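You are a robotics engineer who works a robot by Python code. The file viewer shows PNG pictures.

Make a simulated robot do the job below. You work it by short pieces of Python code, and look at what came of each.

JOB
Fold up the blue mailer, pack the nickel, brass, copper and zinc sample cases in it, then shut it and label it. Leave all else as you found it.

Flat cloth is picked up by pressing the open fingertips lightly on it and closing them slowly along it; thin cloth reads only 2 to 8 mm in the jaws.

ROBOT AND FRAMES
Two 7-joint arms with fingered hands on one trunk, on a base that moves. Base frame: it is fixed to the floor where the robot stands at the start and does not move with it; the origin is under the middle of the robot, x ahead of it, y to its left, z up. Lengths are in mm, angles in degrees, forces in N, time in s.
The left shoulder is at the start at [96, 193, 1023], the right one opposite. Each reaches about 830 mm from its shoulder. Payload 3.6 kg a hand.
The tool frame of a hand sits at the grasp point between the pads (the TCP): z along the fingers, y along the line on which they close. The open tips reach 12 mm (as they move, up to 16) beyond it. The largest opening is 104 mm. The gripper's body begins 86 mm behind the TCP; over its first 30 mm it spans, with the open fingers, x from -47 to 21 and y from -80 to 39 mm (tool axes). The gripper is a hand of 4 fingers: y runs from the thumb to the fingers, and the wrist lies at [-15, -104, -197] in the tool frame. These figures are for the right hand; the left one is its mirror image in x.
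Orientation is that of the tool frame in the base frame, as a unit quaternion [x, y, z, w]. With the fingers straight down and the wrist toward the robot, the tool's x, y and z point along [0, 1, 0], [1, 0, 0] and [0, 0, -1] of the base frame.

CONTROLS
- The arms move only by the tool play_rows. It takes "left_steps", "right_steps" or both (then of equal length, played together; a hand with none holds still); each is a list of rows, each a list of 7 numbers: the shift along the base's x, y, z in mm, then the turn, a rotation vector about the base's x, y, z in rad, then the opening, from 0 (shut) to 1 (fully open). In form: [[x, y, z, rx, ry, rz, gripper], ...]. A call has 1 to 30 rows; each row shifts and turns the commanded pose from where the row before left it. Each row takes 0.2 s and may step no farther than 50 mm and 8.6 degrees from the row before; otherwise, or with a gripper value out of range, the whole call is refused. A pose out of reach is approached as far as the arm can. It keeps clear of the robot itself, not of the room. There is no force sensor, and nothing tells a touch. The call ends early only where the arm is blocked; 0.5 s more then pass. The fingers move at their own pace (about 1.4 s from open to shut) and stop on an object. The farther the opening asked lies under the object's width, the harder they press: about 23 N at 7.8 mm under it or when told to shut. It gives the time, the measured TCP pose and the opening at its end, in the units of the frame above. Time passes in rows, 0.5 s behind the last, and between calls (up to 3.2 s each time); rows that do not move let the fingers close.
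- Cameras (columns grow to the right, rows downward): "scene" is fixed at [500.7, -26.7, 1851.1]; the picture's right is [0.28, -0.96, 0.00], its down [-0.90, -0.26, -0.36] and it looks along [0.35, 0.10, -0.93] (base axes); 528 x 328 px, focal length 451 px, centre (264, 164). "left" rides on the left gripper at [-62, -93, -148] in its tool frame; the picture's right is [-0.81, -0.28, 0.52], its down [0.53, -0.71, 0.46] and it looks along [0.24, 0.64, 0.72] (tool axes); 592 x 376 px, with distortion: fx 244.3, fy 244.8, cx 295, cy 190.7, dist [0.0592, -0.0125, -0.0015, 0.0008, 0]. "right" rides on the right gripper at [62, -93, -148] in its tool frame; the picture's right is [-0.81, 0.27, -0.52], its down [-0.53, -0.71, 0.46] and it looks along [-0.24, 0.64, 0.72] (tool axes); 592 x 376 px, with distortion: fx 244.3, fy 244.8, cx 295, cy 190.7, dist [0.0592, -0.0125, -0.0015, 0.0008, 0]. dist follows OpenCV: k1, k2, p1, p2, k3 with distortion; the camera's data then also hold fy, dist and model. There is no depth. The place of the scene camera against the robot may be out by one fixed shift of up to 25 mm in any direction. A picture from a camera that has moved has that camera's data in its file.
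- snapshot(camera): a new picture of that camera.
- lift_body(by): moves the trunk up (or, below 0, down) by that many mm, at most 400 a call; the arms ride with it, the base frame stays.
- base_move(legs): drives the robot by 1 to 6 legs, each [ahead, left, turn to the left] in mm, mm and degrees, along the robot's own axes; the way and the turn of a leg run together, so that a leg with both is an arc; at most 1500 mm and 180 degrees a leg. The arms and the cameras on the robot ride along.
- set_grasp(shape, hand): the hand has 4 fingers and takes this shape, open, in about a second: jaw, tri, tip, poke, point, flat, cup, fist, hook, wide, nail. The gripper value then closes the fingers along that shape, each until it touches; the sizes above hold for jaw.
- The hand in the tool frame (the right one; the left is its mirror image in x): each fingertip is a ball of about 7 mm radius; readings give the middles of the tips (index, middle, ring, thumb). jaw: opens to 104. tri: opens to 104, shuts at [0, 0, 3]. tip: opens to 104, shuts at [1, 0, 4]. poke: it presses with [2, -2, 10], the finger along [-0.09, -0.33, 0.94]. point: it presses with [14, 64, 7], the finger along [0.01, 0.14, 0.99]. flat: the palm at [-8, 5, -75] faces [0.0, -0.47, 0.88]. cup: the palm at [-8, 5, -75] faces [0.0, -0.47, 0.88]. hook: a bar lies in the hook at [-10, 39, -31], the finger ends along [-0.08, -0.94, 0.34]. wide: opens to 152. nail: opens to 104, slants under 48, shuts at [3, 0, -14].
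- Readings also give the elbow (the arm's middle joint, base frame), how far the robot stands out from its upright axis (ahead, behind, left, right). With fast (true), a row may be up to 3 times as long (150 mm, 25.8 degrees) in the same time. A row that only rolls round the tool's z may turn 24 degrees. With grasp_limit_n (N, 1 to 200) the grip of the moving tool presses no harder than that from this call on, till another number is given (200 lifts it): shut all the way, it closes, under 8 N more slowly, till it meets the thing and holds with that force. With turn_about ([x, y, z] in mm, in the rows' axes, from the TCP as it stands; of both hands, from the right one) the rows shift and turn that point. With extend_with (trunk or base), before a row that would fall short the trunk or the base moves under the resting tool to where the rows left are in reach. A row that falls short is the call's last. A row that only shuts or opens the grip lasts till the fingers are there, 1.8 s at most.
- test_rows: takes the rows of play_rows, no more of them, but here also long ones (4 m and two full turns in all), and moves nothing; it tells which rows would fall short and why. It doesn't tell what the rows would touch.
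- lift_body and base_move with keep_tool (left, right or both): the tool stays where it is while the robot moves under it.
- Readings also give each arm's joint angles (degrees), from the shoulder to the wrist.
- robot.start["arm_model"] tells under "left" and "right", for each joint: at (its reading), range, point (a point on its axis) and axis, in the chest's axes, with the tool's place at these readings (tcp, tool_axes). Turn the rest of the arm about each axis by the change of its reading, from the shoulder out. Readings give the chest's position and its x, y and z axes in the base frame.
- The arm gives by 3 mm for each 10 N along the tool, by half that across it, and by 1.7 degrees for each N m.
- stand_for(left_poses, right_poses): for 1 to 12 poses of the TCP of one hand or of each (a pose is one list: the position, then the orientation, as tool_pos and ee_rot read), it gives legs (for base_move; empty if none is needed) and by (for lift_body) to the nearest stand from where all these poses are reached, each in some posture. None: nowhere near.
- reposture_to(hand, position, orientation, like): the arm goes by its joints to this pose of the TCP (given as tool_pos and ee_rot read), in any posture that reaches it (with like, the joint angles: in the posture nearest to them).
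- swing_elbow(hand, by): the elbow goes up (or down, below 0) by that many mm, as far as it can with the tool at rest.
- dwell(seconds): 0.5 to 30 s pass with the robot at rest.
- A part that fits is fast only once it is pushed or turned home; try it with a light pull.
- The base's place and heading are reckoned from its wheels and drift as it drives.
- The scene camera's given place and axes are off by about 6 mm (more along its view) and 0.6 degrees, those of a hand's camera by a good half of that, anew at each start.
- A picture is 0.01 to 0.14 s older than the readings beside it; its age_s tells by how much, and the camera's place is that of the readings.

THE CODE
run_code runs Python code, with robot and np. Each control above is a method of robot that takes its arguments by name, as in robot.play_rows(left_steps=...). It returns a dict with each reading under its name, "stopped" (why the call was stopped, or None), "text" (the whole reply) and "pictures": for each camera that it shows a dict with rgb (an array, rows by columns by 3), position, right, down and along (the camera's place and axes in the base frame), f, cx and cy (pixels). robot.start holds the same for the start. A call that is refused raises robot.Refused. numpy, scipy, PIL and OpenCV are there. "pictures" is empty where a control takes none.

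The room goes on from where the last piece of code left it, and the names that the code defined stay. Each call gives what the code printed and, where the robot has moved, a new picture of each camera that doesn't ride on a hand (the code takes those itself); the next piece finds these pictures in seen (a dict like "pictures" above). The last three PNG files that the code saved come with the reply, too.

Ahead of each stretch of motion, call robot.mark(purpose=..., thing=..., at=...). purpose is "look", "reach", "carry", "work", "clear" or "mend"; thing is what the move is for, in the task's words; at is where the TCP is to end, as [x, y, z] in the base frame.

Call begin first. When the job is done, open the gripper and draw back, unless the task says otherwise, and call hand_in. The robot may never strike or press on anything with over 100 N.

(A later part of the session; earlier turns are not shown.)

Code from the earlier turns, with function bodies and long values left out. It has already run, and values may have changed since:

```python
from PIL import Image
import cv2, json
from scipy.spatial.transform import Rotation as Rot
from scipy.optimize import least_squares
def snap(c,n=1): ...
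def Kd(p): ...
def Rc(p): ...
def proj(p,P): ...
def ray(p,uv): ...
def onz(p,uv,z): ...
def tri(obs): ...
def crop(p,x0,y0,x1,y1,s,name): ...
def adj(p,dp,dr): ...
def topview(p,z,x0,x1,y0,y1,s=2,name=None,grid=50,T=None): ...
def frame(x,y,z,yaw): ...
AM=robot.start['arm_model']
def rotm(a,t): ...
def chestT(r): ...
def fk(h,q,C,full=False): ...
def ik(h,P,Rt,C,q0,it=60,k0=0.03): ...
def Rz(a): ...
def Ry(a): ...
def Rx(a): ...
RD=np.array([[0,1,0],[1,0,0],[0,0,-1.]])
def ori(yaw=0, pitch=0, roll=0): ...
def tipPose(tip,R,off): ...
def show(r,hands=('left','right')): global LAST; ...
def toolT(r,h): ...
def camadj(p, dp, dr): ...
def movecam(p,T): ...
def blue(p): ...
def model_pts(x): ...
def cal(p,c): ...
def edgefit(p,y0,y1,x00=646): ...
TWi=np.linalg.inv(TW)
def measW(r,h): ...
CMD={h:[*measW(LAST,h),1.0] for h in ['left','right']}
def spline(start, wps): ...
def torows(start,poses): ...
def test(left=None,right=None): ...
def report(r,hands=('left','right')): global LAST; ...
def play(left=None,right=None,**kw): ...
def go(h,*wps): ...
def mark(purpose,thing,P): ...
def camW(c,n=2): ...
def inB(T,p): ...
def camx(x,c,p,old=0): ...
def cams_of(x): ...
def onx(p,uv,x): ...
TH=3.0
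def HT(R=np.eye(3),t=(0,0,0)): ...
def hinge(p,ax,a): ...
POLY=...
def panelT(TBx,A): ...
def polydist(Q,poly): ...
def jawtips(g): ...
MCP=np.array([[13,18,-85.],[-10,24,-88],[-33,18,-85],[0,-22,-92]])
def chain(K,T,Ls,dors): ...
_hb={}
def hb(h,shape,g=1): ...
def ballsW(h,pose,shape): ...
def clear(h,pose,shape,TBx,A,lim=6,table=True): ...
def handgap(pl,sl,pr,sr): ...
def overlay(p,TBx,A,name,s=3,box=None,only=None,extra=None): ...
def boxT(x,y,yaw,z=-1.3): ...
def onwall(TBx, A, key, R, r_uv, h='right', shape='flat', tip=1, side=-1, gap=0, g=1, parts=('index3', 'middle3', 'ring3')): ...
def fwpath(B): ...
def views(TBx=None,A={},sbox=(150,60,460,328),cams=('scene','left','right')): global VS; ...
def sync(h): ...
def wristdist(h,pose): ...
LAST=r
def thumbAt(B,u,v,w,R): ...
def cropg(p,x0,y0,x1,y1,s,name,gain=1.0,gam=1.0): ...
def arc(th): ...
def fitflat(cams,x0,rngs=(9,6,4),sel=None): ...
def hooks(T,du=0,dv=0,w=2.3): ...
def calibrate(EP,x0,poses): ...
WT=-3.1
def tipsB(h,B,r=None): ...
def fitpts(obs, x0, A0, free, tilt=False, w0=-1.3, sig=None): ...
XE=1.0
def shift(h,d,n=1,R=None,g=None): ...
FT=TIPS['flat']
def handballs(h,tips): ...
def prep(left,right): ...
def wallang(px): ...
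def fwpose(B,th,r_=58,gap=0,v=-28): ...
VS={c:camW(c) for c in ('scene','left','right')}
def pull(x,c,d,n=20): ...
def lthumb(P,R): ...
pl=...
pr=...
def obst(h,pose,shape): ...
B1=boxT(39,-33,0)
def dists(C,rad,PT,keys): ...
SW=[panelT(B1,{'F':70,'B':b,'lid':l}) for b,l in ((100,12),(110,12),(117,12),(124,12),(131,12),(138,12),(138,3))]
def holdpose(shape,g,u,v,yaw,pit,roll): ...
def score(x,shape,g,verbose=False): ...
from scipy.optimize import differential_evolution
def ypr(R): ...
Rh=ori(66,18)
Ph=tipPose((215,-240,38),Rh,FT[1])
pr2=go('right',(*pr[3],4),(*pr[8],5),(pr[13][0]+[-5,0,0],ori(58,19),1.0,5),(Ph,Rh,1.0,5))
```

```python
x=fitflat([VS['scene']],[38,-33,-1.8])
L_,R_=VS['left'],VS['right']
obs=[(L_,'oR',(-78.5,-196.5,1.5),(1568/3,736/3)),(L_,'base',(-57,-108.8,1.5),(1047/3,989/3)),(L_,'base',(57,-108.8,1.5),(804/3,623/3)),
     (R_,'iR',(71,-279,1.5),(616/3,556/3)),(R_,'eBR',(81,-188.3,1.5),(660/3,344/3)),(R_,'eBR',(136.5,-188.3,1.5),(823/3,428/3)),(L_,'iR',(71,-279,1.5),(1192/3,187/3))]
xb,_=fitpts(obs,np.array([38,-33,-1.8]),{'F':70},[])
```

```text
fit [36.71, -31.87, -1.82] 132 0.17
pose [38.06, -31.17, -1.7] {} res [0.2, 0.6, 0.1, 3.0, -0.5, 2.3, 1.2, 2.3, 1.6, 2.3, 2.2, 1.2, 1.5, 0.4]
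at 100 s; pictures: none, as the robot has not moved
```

```python
B1=boxT(38.2,-31.7,-1.75)
def tiltT(tau):
    c=np.array([XE,0,WT]); R=Ry(-tau); return HT(R,c-R@c)
print(Ry(-10)@[1,0,0])
print(tipsB('left',B1))
P0,R0,_=CMD['left']
def lev(tau,dz):
    T=tiltT(tau); return (inB(T,P0+[0,0,-dz]),T[:3,:3]@R0,1.0)
pl=go('left',(*lev(2,4.5),2),(*lev(9,6.5),2),(*lev(16,6.5),3))
for p,t in zip(pl[-1:],(16,)): print(p[0],clear('left',p,'wide',tiltT(t)@B1,{'F':70},lim=12),clear('right',CMD['right'],'flat',tiltT(t)@B1,{'F':70},lim=40))
ps,rows,n=prep(pl,None); tr=robot.test_rows(left_steps=rows['left']); print(tr['text'][:200])
if 'every row' in tr['text']:
    mark('work','blue mailer: press the overhang down to tip up the lid',pl[-1][0])
    r=play(pl)
    views(tiltT(16)@B1,{'F':70})
```

```text
[0.98 0.   0.17]
[[  87.09 -143.17   19.86]
 [  92.79 -125.76   18.45]
 [  97.67 -109.8    22.42]
 [ -69.62  -91.54   11.16]]
[  45.34 -149.13    5.96] {'base': (-4.2, 'th3', 'in'), 'F': (0.0, 'th3', 'in'), 'B': (6.0, 'ring3', 'in'), 'eBR': (3.3, 'middle3', 'in'), 'oR': (7.8, 'index3', 'in')} {'eBR': (26.0, 'index3', 'out'), 'iR': (31.6, 'th1', 'in'), 'dR': (38.8, 'middle3', 'out'), 'table': (34.1, 'middle3')}
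every row is in reach
left fingertips at the last pose, as now bent (base frame): [[788.0, -199.0, 846.0], [792.0, -182.0, 847.0], [793.0, -165.0, 853.0], [635.0, -163.0, 797.0]]
t 102.3 stopped: None chest [326.5, -60.1, 1193.3]
left W [  44.52 -146.86    7.82] err [-0.83  2.27  1.86] [0.11 0.43 0.03] w 151.7 q [76.9, 0.1, -97.2, 99.7, -5.4, -88.5, 82.2] 
   tips [[-6.8, 81.9, -14.8], [11.5, 82.5, -13.3], [28.2, 83.0, -17.2], [-0.2, -84.6, -14.5]]
at 102 s; pictures: scene, a.png, b.png, c.png
```

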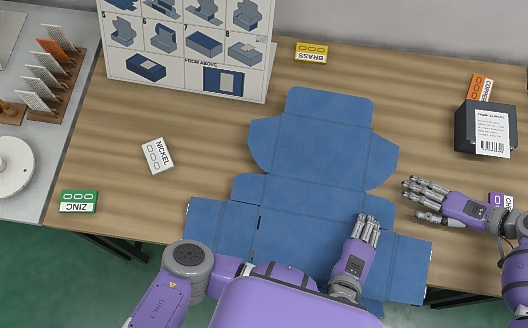

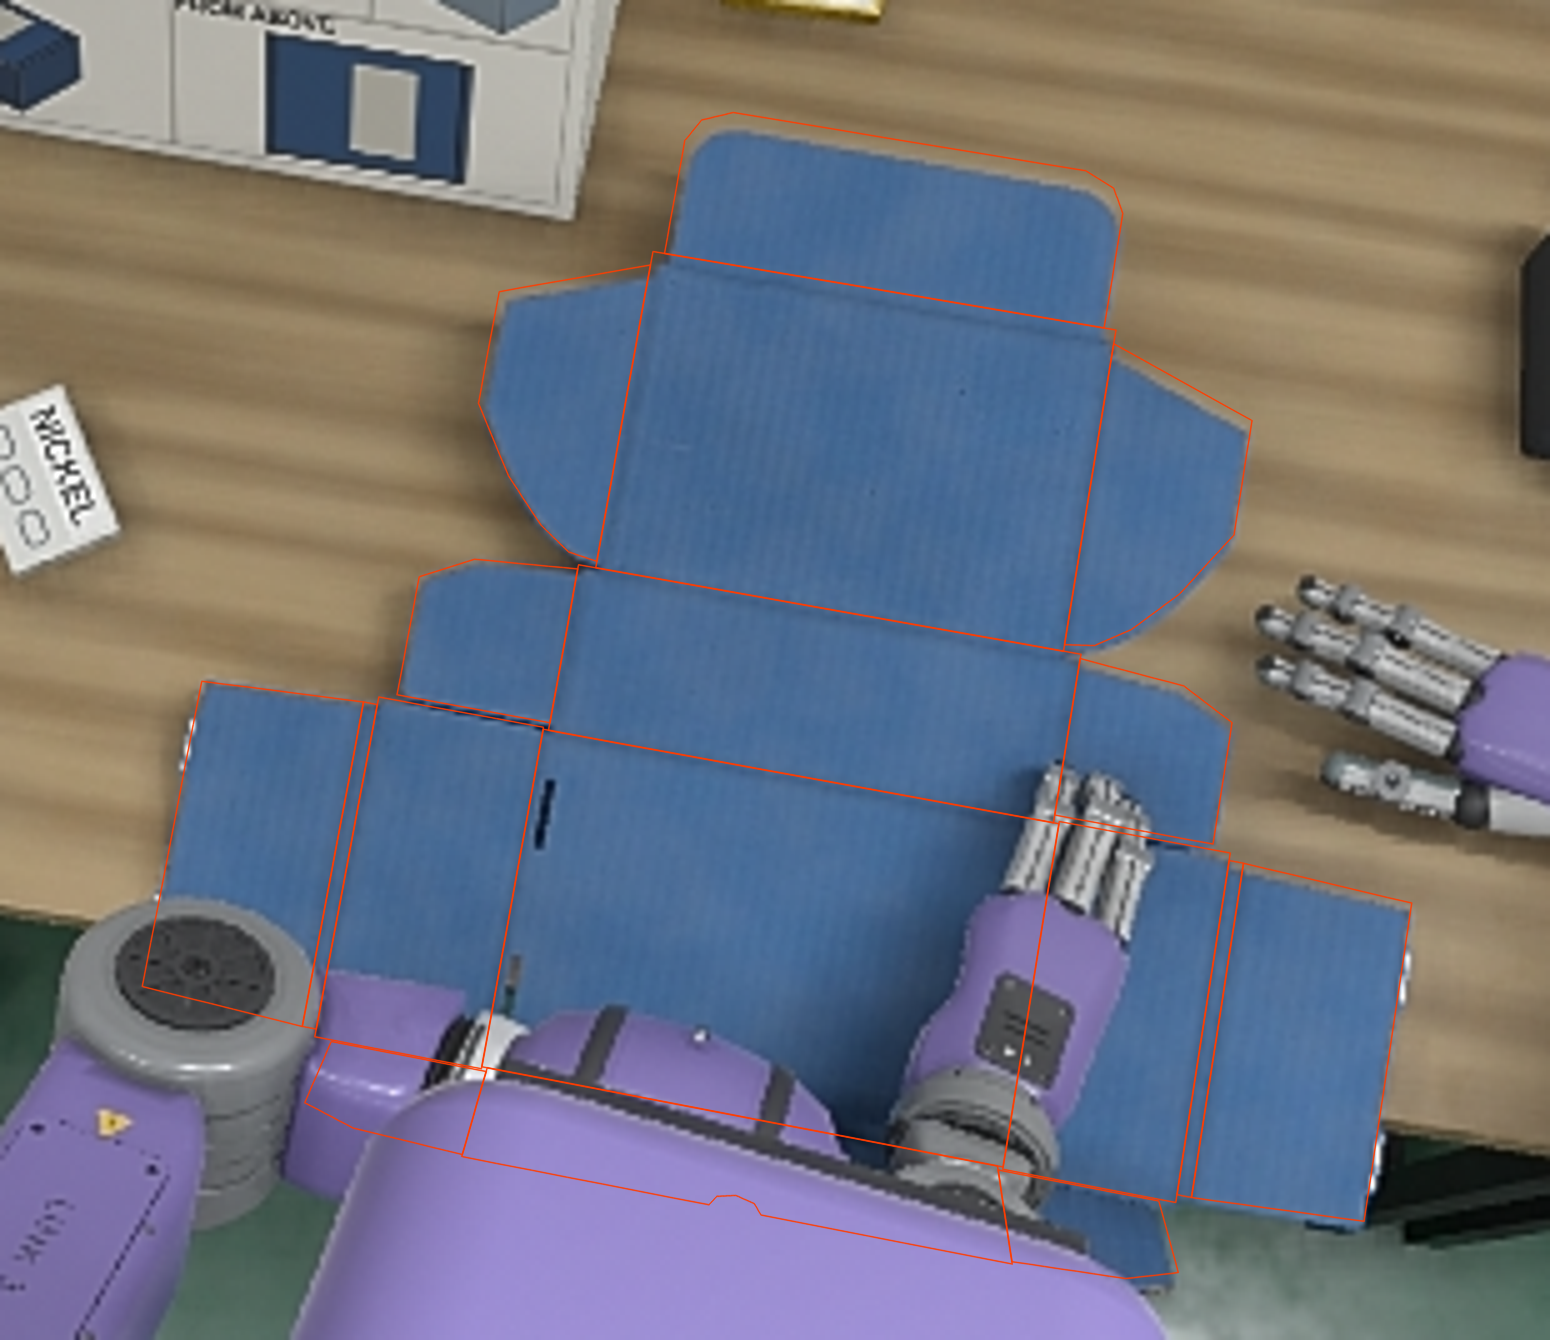

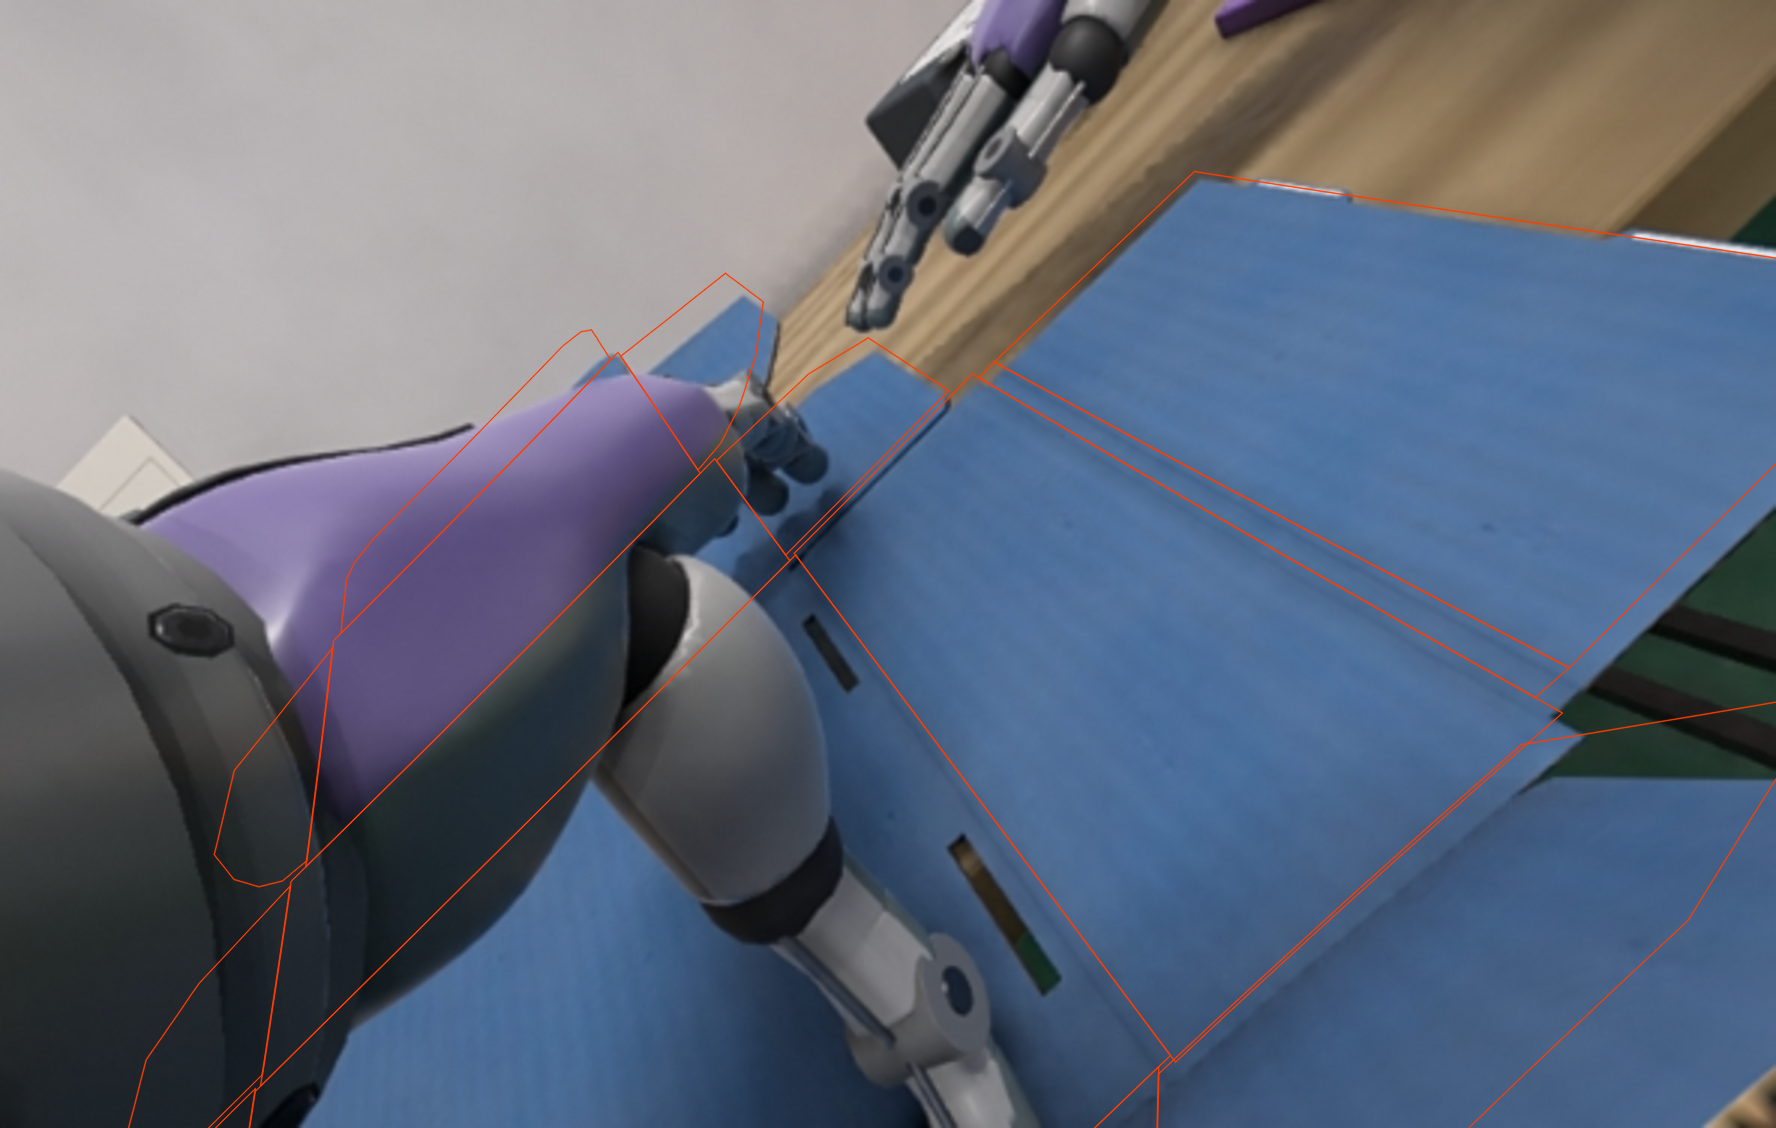

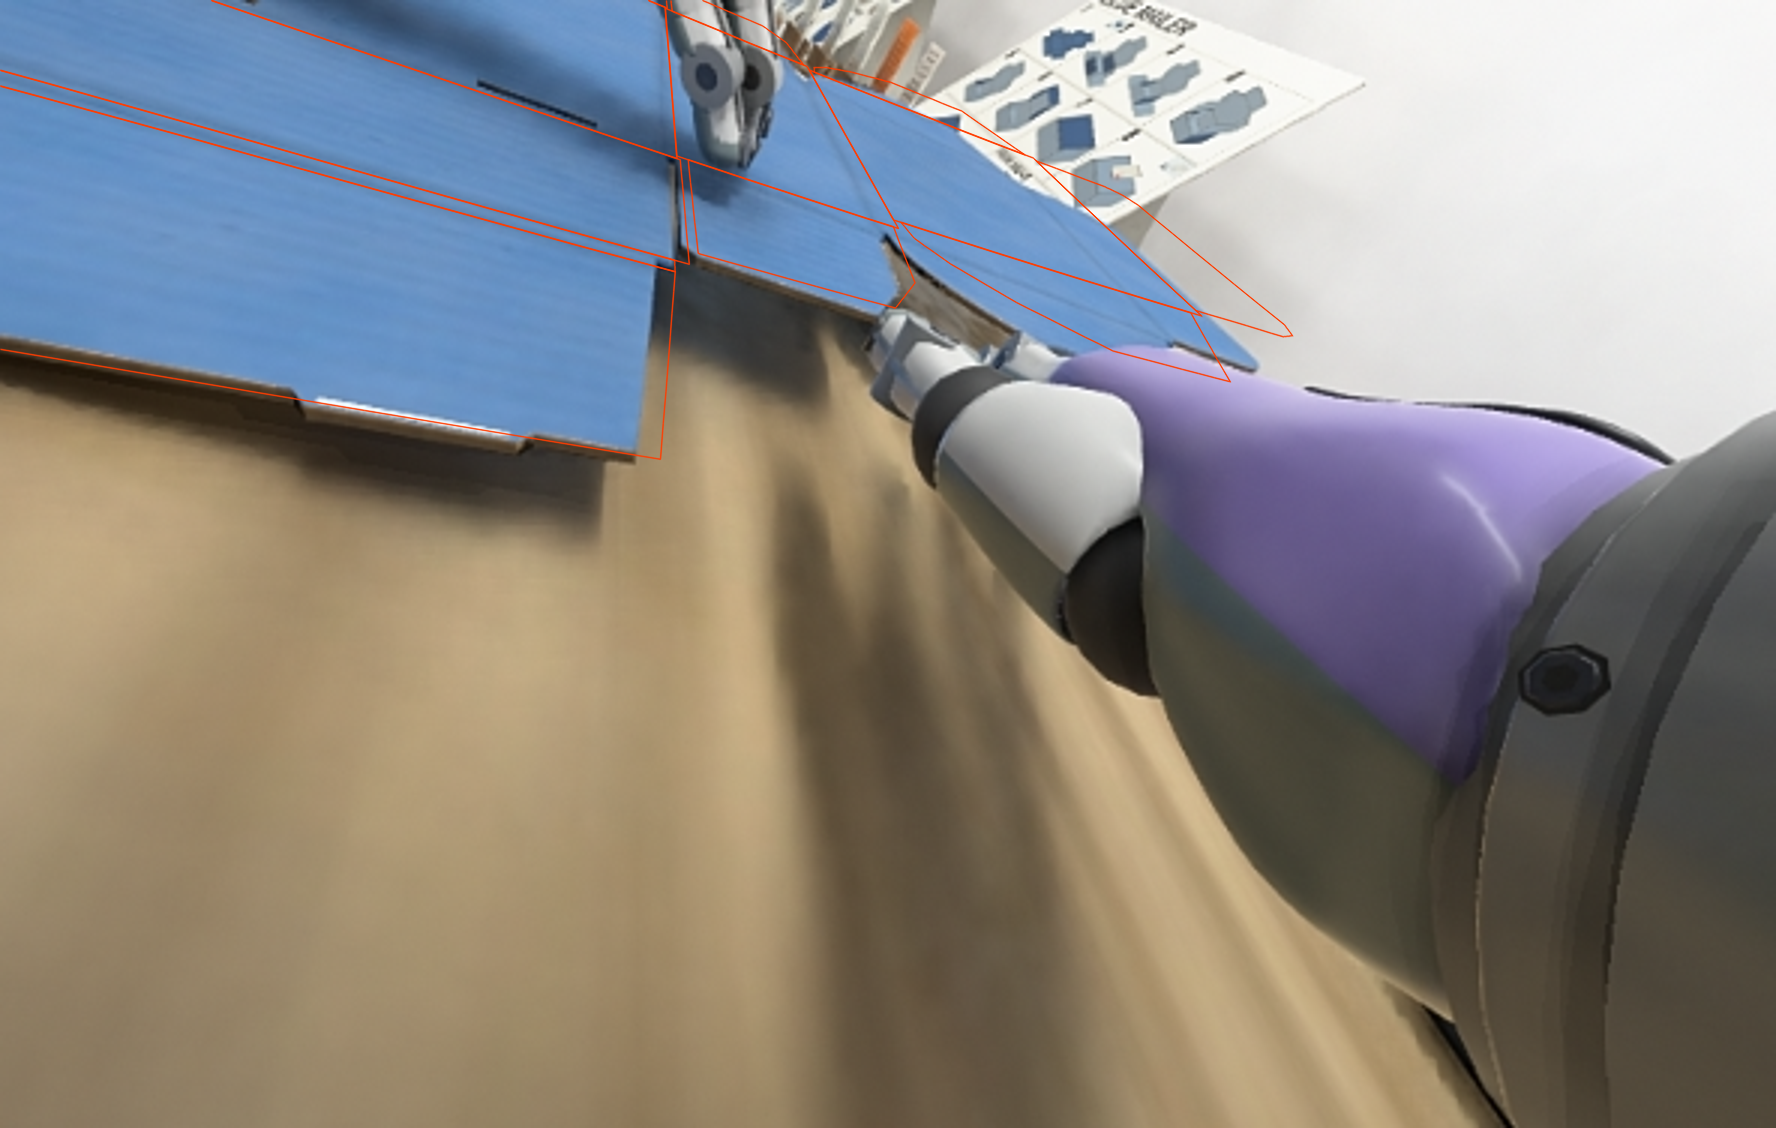

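```python
def drawballs(cam,h,shape,name,box,s=6,r=None,only=None):
    r=r or LAST; P,R=measW(r,h); o,nm=hb(h,shape,CMD[h][2]); C=o[:,:3]@R.T+P
    x0,y0,x1,y1=box; im=np.array(Image.fromarray(cam['rgb'][y0:y1,x0:x1]).resize(((x1-x0)*s,(y1-y0)*s),Image.BICUBIC))
    uv=proj(cam,C); z=(C-cam['position'])@Rc(cam)[2]; f=Kd(cam)[0][0,0]
    for k in range(len(C)):
        last=k==len(C)-1 or nm[k+1]!=nm[k]
        if np.all(np.isfinite(uv[k])) and (last or nm[k] in('thball','wrist')):
            cv2.circle(im,tuple(((uv[k]-[x0,y0])*s*4).astype(int).tolist()),int(f*o[k,3]/z[k]*s*4),(255,60,0),1,cv2.LINE_AA,2)
    Image.fromarray(im).save(name)
drawballs(VS['left'],'right','flat','a.png',(260,0,420,130),s=8)
drawballs(VS['scene'],'right','flat','b.png',(390,160,528,260),s=9)
L_,R_,S_=VS['left'],VS['right'],VS['scene']
obs=[(L_,'oR',(-78.5,-196.5,1.5),(1585/3,737/3)),(L_,'base',(-57,-108.8,1.5),(1044/3,994/3)),(L_,'base',(57,-108.8,1.5),(803/3,621/3)),(L_,'iR',(71,-279,1.5),(1198/3,180/3)),
     (R_,'iR',(71,-279,1.5),(636/3,453/3)),(R_,'eBR',(81,-188.3,1.5),(682/3,247/3)),(R_,'B',(155,-116.5,1.5),(886/3,235/3)),(L_,'dR',(274.5,-176,1.5),(744/3,296/3)),(L_,'eBR',(136.5,-188.3,1.5),(873/3,351/3)),(S_,'iL',(71,279,1.5),(150+204/5,60+683/5))]
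def res(x):
    T=tiltT(x[3])@boxT(*x[:3]); PT=panelT(T,{'F':70,'B':x[4]})
    return np.concatenate([proj(c,inB(PT[k],p))[0]-np.array(uv) for c,k,p,uv in obs])
s=least_squares(res,[38,-32,-1.7,16,0],loss='soft_l1'); print(s.x,s.fun.round(1))
```

```text
[ 35.11 -30.31  -1.9   15.08  -2.52] [-0.  -2.  -0.8  1.6 -1.5  0.9  1.2 -1.4  0.  -0.6  0.4  0.6 -0.6  1.  -0.3 -0.5  1.  -0.4 -1.2  0.5]
at 102 s; pictures: a.png, b.png
```

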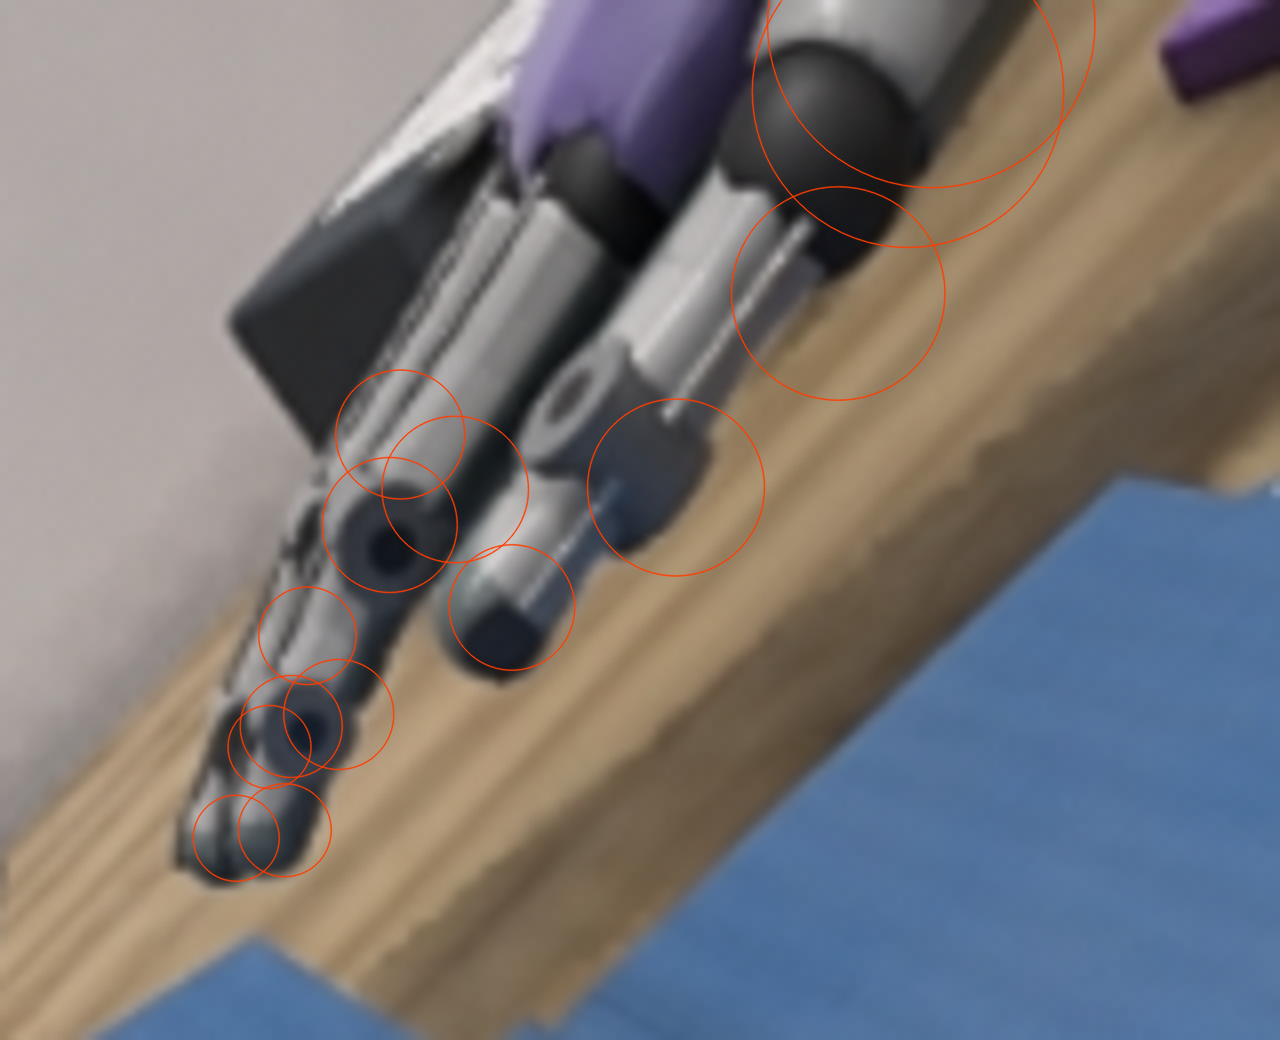

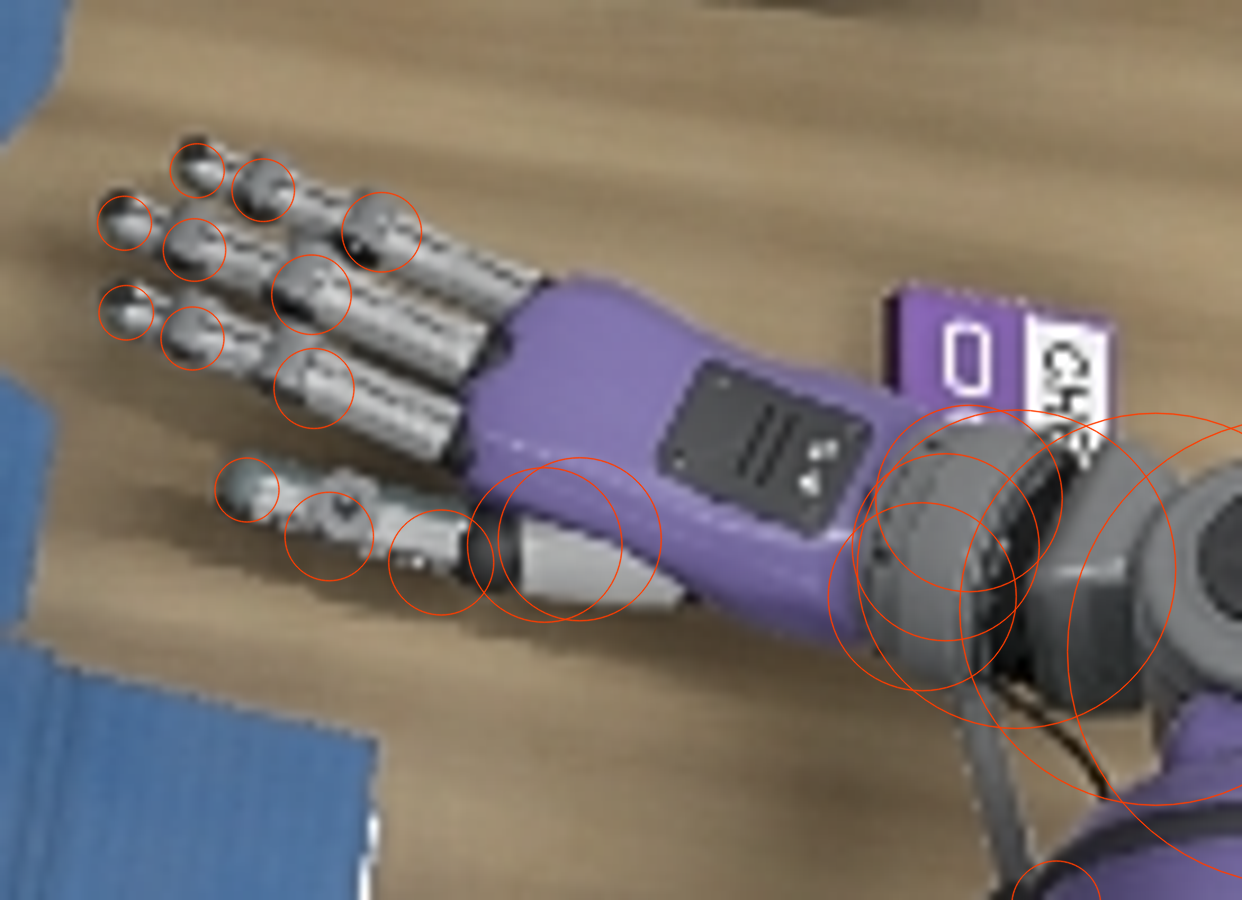

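```python
P,R=measW(LAST,'right')
for a,b in (((497,618),(248,490)),((618,452),(345,507)),((820,148),(495,548)),((215,835),(125,222))):
    X,e=tri([(L_,(260+a[0]/8,a[1]/8)),(S_,(390+b[0]/9,160+b[1]/9))]); t=(X-P)@R; print(t,e, t@[0,-0.47,0.88])
```

```text
[ 41.24  56.56 -46.68] [1.185840936544085, 1.1858409365440234] -67.66512788613302
[ 33.4   37.06 -56.66] [1.0675890915837345, 1.0675890915836748] -67.27804043636762
[ 26.26   7.16 -75.42] [0.5476024144676411, 0.5476024144676727] -69.7396737822855
[ -9.16 107.   -20.57] [0.9043736543804538, 0.904373654380464] -68.39434860791984
at 102 s; pictures: none, as the robot has not moved
```

```python
_hb2=handballs
def handballs(h,tips):
    o,nm=_hb2(h,tips)
    if tips[3][1]>40:
        sg=np.array([1 if h=='right' else -1,1,1.])
        c=[MCP[3]*sg,np.array([26,7,-75.5])*sg,np.array([33.5,37,-56.7])*sg,np.array(tips[3])*sg]
        o[nm=='thball',:3]=np.array([[8,-16,-90],[15,-7,-84]])*sg; o[nm=='thball',3]=[18,16]
        for k,n_ in enumerate(('th1','th2','th3')): o[nm==n_,:3]=np.linspace(c[k],c[k+1],(nm==n_).sum())
    return o,nm
for k in [k for k in _hb if k[1]=='flat']: del _hb[k]
B1=boxT(35.3,-30.5,-1.9)
SW=[panelT(B1,{'F':70,'B':b,'lid':l}) for b,l in ((124,8),(131,8),(138,8),(138,2))]
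def flatpose(B,u,v,yaw,pit,roll,h='left',dz=0):
    R=B[:3,:3]@ori(yaw,pit,roll); o,nm=hb(h,'flat',1.0); j=np.where(nm=='middle3')[0][-1]
    return (inB(B,[u,v,1.5+7+dz])-R@o[j,:3],R,1.0)
for v in (-30,0,30):
  for roll in (0,-10):
    best=None
    for u in range(-34,0,4):
      for yaw in (-96,-92,-88,-84):
        pose=flatpose(B1,u,v,yaw,26,roll); C,rad,nm=ballsW('left',pose,'flat'); d={}
        for PT in SW:
            for k,w in dists(C,rad,PT,('B','lid','eBL','dL')).items(): d[k]=min(d.get(k,1e9),w.min())
        for k,w in dists(C,rad,SW[0],('F','eFL')).items(): d[k]=w.min()+2
        m=min(d.values())
        if best is None or m>best[0]: best=(round(m,1),u,yaw,{k:round(float(w),1) for k,w in d.items()},wristdist('left',pose))
    print(v,roll,best)
pose=flatpose(B1,-20,0,-90,26,0); C,rad,nm=ballsW('left',pose,'flat')
print({n_:round(float((C[:,2]-rad)[nm==n_].min()),1) for n_ in dict.fromkeys(nm)})
```

```text
-30 0 (np.float64(-3.9), -6, -88, {'B': 0.7, 'lid': 1.5, 'eBL': -3.6, 'dL': -3.9, 'F': 13.7, 'eFL': 4.1}, 458)
-30 -10 (np.float64(-2.2), -18, -84, {'B': 16.3, 'lid': 14.4, 'eBL': 16.1, 'dL': -2.2, 'F': 3.3, 'eFL': 0.7}, 445)
0 0 (np.float64(8.3), -6, -84, {'B': 10.5, 'lid': 11.4, 'eBL': 9.1, 'dL': 8.3, 'F': 10.2, 'eFL': 16.4}, 445)
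0 -10 (np.float64(10.0), -10, -84, {'B': 13.6, 'lid': 14.8, 'eBL': 10.0, 'dL': 11.8, 'F': 10.9, 'eFL': 16.7}, 452)
30 0 (np.float64(10.2), -6, -84, {'B': 14.2, 'lid': 15.6, 'eBL': 10.2, 'dL': 14.3, 'F': 10.2, 'eFL': 13.8}, 448)
30 -10 (np.float64(10.9), -10, -84, {'B': 18.0, 'lid': 19.8, 'eBL': 12.3, 'dL': 16.1, 'F': 10.9, 'eFL': 14.1}, 455)
{np.str_('index1'): 10.3, np.str_('index2'): 4.5, np.str_('index3'): 0.3, np.str_('palm'): 15.2, np.str_('middle1'): 10.0, np.str_('middle2'): 4.1, np.str_('middle3'): 0.2, np.str_('ring1'): 13.4, np.str_('ring2'): 7.0, np.str_('ring3'): 1.2, np.str_('thball'): 0.9, np.str_('th1'): 2.9, np.str_('th2'): 1.2, np.str_('th3'): 2.2, np.str_('wrist'): 12.1, np.str_('cam'): 22.8}
at 102 s; pictures: none, as the robot has not moved
```

```python
from scipy.optimize import minimize
oF,nmF=hb('right','flat',1.0); jth=np.where(nmF=='th3')[0][-1]
Cw=TWi@chestT(LAST)
def bpose(B,th,x,lid=0,verbose=False):
    yaw,pit,roll,r_,v=x; R=ori(yaw,pit,roll); PT=panelT(B,{'F':70,'B':th,'lid':lid}); T=PT['B']; n=-T[:3,2]
    P=inB(T,[77.5+r_,v,-9.5])-R@oF[jth,:3]
    keys=('B','lid','dR','eBR','tuck')
    # signed: push the hand out along n till nothing is inside
    C=oF[:,:3]@R.T+P; Q=(C-T[:3,3])@T[:3,:3]; e=np.min([polydist(Q[:,:2],POLY[k]) for k in keys],0)
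    need=np.where(e<oF[:,3],np.sqrt(np.maximum(oF[:,3]**2-e**2,0))+1.5+Q[:,2],-1e3); j=np.argmax(need); P=P+n*need[j]
    gap=need[j]-need
    C=oF[:,:3]@R.T+P; d=dists(C,oF[:,3],PT,('oR','iR','base'))
    low=min((C[:,2]-oF[:,3]).min()-WT,min(w.min() for w in d.values()))
    body=gap[np.isin(nmF,['palm','thball','wrist','cam','th1'])].min()
    return (P,R,1.0),dict(part=str(nmF[j]),r=Q[j,0]-77.5,v=Q[j,1],low=low,body=body,wd=np.linalg.norm(P+R@[-15,-104,-197.]-inB(Cw,AM['right']['point'][1])))
sched=[(20,120,-100,(78,26,0)),(35,115,-100,(85,27,0)),(50,105,-95,(92,24,0)),(65,90,-85,(98,20,0)),(80,68,-60,(103,14,0)),(95,62,-30,(105,10,0)),(110,62,-8,(103,8,0)),(125,62,0,(100,8,0)),(138,62,0,(97,8,0))]
SOL={}
for th,r_,v,o0 in sched:
    def cost(x):
        p,i=bpose(B1,th,x)
        return ((i['r']-r_)/5)**2+((i['v']-v)/15)**2+(((x[:3]-o0)/[8,8,10])**2).sum()+max(0,8-i['low'])**2+max(0,6-i['body'])**2*0.3+max(0,i['wd']-583)**2*0.2
    s=min((minimize(cost,np.r_[o0,r_-dr,v-dv],method='Nelder-Mead',options=dict(maxfev=500,xatol=0.3,fatol=0.02,initial_simplex=np.r_[o0,r_-dr,v-dv]+np.r_[np.zeros((1,5)),np.eye(5)*8])) for dr,dv in ((0,0),(25,30))),key=lambda s:s.fun)
    p,i=bpose(B1,th,s.x); SOL[th]=s.x
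    print(th,s.x.round(0),p[0].round(0),{k:(round(float(w)) if k!='part' else w) for k,w in i.items()},round(s.fun,1))
```

```text
20 [  61.   26.   -2.   97. -129.] [ 230. -212.  -50.] {'part': 'index1', 'r': 117, 'v': -159, 'low': 8, 'body': 1009, 'wd': 584} 20.3
35 [  68.   27.    2.   90. -113.] [ 217. -190.  -30.] {'part': 'index1', 'r': 110, 'v': -155, 'low': 29, 'body': 5, 'wd': 583} 19.3
50 [  77.   26.   -4.   98. -119.] [ 218. -194.    3.] {'part': 'th2', 'r': 101, 'v': -142, 'low': 60, 'body': 6, 'wd': 583} 13.9
65 [ 94.  17.  -4.  90. -84.] [ 204. -154.   18.] {'part': 'th3', 'r': 90, 'v': -84, 'low': 64, 'body': 7, 'wd': 583} 0.5
80 [103.  14.  -0.  68. -60.] [ 181. -126.    5.] {'part': 'th3', 'r': 68, 'v': -60, 'low': 45, 'body': 20, 'wd': 583} 0.0
95 [105.  10.   0.  62. -30.] [167. -98.   6.] {'part': 'th3', 'r': 62, 'v': -30, 'low': 38, 'body': 26, 'wd': 563} 0.0
110 [103.   8.   0.  62.  -8.] [151. -79.   6.] {'part': 'th3', 'r': 62, 'v': -8, 'low': 35, 'body': 29, 'wd': 538} 0.0
125 [100.   8.   0.  62.   0.] [134. -73.   1.] {'part': 'th3', 'r': 62, 'v': 0, 'low': 28, 'body': 28, 'wd': 518} 0.0
138 [97.  8.  0. 62.  0.] [120. -75.  -7.] {'part': 'th3', 'r': 62, 'v': 0, 'low': 19, 'body': 27, 'wd': 502} 0.0
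at 102 s; pictures: none, as the robot has not moved
```

```python
Bt=tiltT(15.1)@boxT(35.1,-30.3,-1.9); At={'F':70,'B':-2.5}
def rth(P,yaw,pit,roll=0): R=ori(yaw,pit,roll); return (np.array(P,float)-R@oF[jth,:3],R,1.0)
print('thumb now',CMD['right'][0]+CMD['right'][1]@oF[jth,:3])
for yaw,pit,X,Y,w in ((62,22,195,-135,16),(60,24,195,-135,13),(64,24,190,-135,13),(60,22,200,-135,15),(66,24,185,-135,13)):
    p=rth((X,Y,w),yaw,pit); print(yaw,pit,X,Y,wristdist('right',p),clear('right',p,'flat',Bt,At,lim=12),obst('right',p,'flat'))
```

```text
thumb now [ 145.22 -270.11   49.81]
62 22 195 -135 564 {'eBR': (3.6, 'thball', 'out'), 'dR': (-4.1, 'palm', 'out'), 'table': (4.2, 'middle3')} {}
60 24 195 -135 562 {'eBR': (3.0, 'palm', 'out'), 'iR': (7.1, 'cam', 'in'), 'dR': (1.1, 'palm', 'out'), 'table': (3.2, 'middle3')} {}
64 24 190 -135 571 {'eBR': (3.5, 'palm', 'out'), 'iR': (5.9, 'cam', 'in'), 'dR': (0.2, 'palm', 'out'), 'table': (3.2, 'middle3')} {}
60 22 200 -135 562 {'eBR': (5.8, 'thball', 'out'), 'dR': (-3.8, 'palm', 'out'), 'table': (3.2, 'middle3')} {}
66 24 185 -135 573 {'eBR': (1.5, 'palm', 'out'), 'iR': (5.8, 'cam', 'in'), 'dR': (0.4, 'palm', 'out'), 'table': (3.2, 'middle3')} {}
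at 102 s; pictures: none, as the robot has not moved
```

```python
pe=rth((198,-158,15),60,23)
pr=go('right',(*rth((163,-236,22),63,21),3),(*pe,5))
for p in pr: print(p[0].round(0),wristdist('right',p),clear('right',p,'flat',Bt,At,lim=10),handgap(CMD['left'],'wide',p,'flat')[0])
Pl,Rl,_=lev(7,5)
up=(Pl+[12,25,42],ori(-28,9),1.0)
pl=[tuple(CMD['left'])]*7+go('left',(*lev(9,5.5),3),(*up,4))
for p in pl[7:]: print('L',p[0].round(0),wristdist('left',p),clear('left',p,'wide',tiltT(9)@B1,At,lim=10))
ps,rows,n=prep(pl,pr); print(robot.test_rows(left_steps=rows['left'],right_steps=rows['right'])['text'][:100])
```

```text
[ 171. -314.  -21.] 574 {} 75.1
[ 177. -300.  -33.] 576 {} 68.1
[ 184. -286.  -41.] 577 {'table': (9.2, 'middle3')} 62.9
[ 190. -270.  -44.] 575 {'table': (7.4, 'middle3')} 58.9
[ 198. -252.  -46.] 573 {'table': (6.0, 'middle3')} 58.7
[ 206. -233.  -48.] 571 {'table': (5.0, 'middle3')} 60.5
[ 213. -217.  -49.] 570 {'eBR': (9.8, 'th1', 'out'), 'table': (4.4, 'middle3')} 61.1
[ 217. -207.  -49.] 569 {'eBR': (9.9, 'th1', 'out'), 'dR': (7.4, 'middle1', 'out'), 'table': (4.2, 'middle3')} 60.3
L [  45. -149.    4.] 435 {'base': (-7.5, 'th3', 'in'), 'F': (1.3, 'th3', 'in')}
L [  46. -149.    2.] 436 {'base': (-5.4, 'th3', 'in'), 'F': (2.1, 'th3', 'in'), 'eBR': (9.0, 'middle3', 'in')}
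L [  46. -149.    1.] 438 {'base': (-3.2, 'th3', 'in'), 'F': (3.3, 'th3', 'in'), 'B': (7.9, 'ring3', 'in'), 'eBR': (5.1, 'middle3', 'in')}
L [  48. -146.    7.] 432 {'base': (3.3, 'th3', 'in'), 'F': (8.6, 'th3', 'in'), 'eBR': (8.5, 'middle3', 'in')}
L [  51. -138.   19.] 420 {}
L [  55. -130.   33.] 409 {}
L [  58. -124.   42.] 401 {}
every row is in reach
left fingertips at the last pose, as now bent (base frame): [[798.0, -184.0, 8
at 102 s; pictures: scene
```

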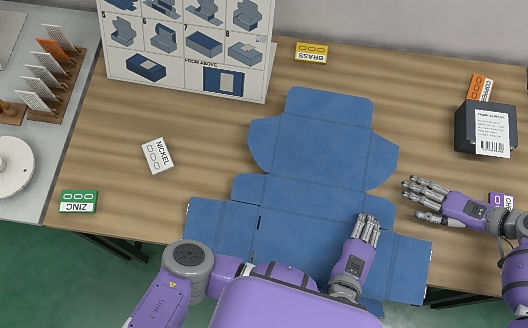

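```python
Pl,Rl,_=CMD['left']
pl=[tuple(CMD['left'])]*7+go('left',(Pl+[1,0,6],Rl,1.0,2),(Pl+[10,30,52],ori(-30,17),1.0,4))
mark('reach','blue mailer: right hand under the lid',pr[-1][0])
r=play(pl,pr)
r=robot.set_grasp(shape='flat',hand='left'); report(r)
views(tiltT(13.5)@B1,At)
```

```text
t 105.5 stopped: None chest [326.6, -60.2, 1193.6]
left W [  57.17 -117.31   56.12] err [ 1.83  1.82 -1.84] [0.15 0.05 0.32] w 151.7 q [83.8, 13.4, -92.5, 113.5, 5.1, -76.0, 74.7] 
   tips [[-6.8, 81.9, -14.8], [11.5, 82.5, -13.3], [28.2, 83.0, -17.2], [0.4, -82.4, -15.7]]
right W [ 214.35 -207.32  -50.58] err [-2.7  -0.31 -1.09] [ 0.06 -0.28  0.22] w 0.0 q [65.4, 38.3, -43.8, 49.5, -59.0, 54.6, 87.9] 
   tips [[12.0, 97.0, -23.2], [-11.4, 105.3, -18.6], [-32.9, 98.6, -24.4], [40.2, 56.2, -46.9]]
t 106.4 stopped: None chest [326.6, -60.2, 1193.6]
left W [  57.17 -117.31   55.92] err [ 1.83  1.82 -2.04] [0.15 0.06 0.41] w 0.1 q [83.8, 13.4, -92.5, 113.5, 5.1, -76.1, 74.7] 
   tips [[-12.1, 96.5, -24.1], [10.6, 104.2, -16.9], [31.6, 95.9, -21.5], [-53.6, 48.3, -47.2]]
right W [ 214.43 -207.43  -50.58] err [-2.61 -0.42 -1.09] [ 0.06 -0.28  0.22] w 0.0 q [65.4, 38.3, -43.8, 49.5, -59.0, 54.6, 87.9] 
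   tips [[11.8, 95.5, -24.3], [-9.5, 106.4, -19.6], [-32.9, 98.6, -24.4], [40.2, 56.2, -46.9]]
at 106 s; pictures: scene, a.png, b.png, c.png
```

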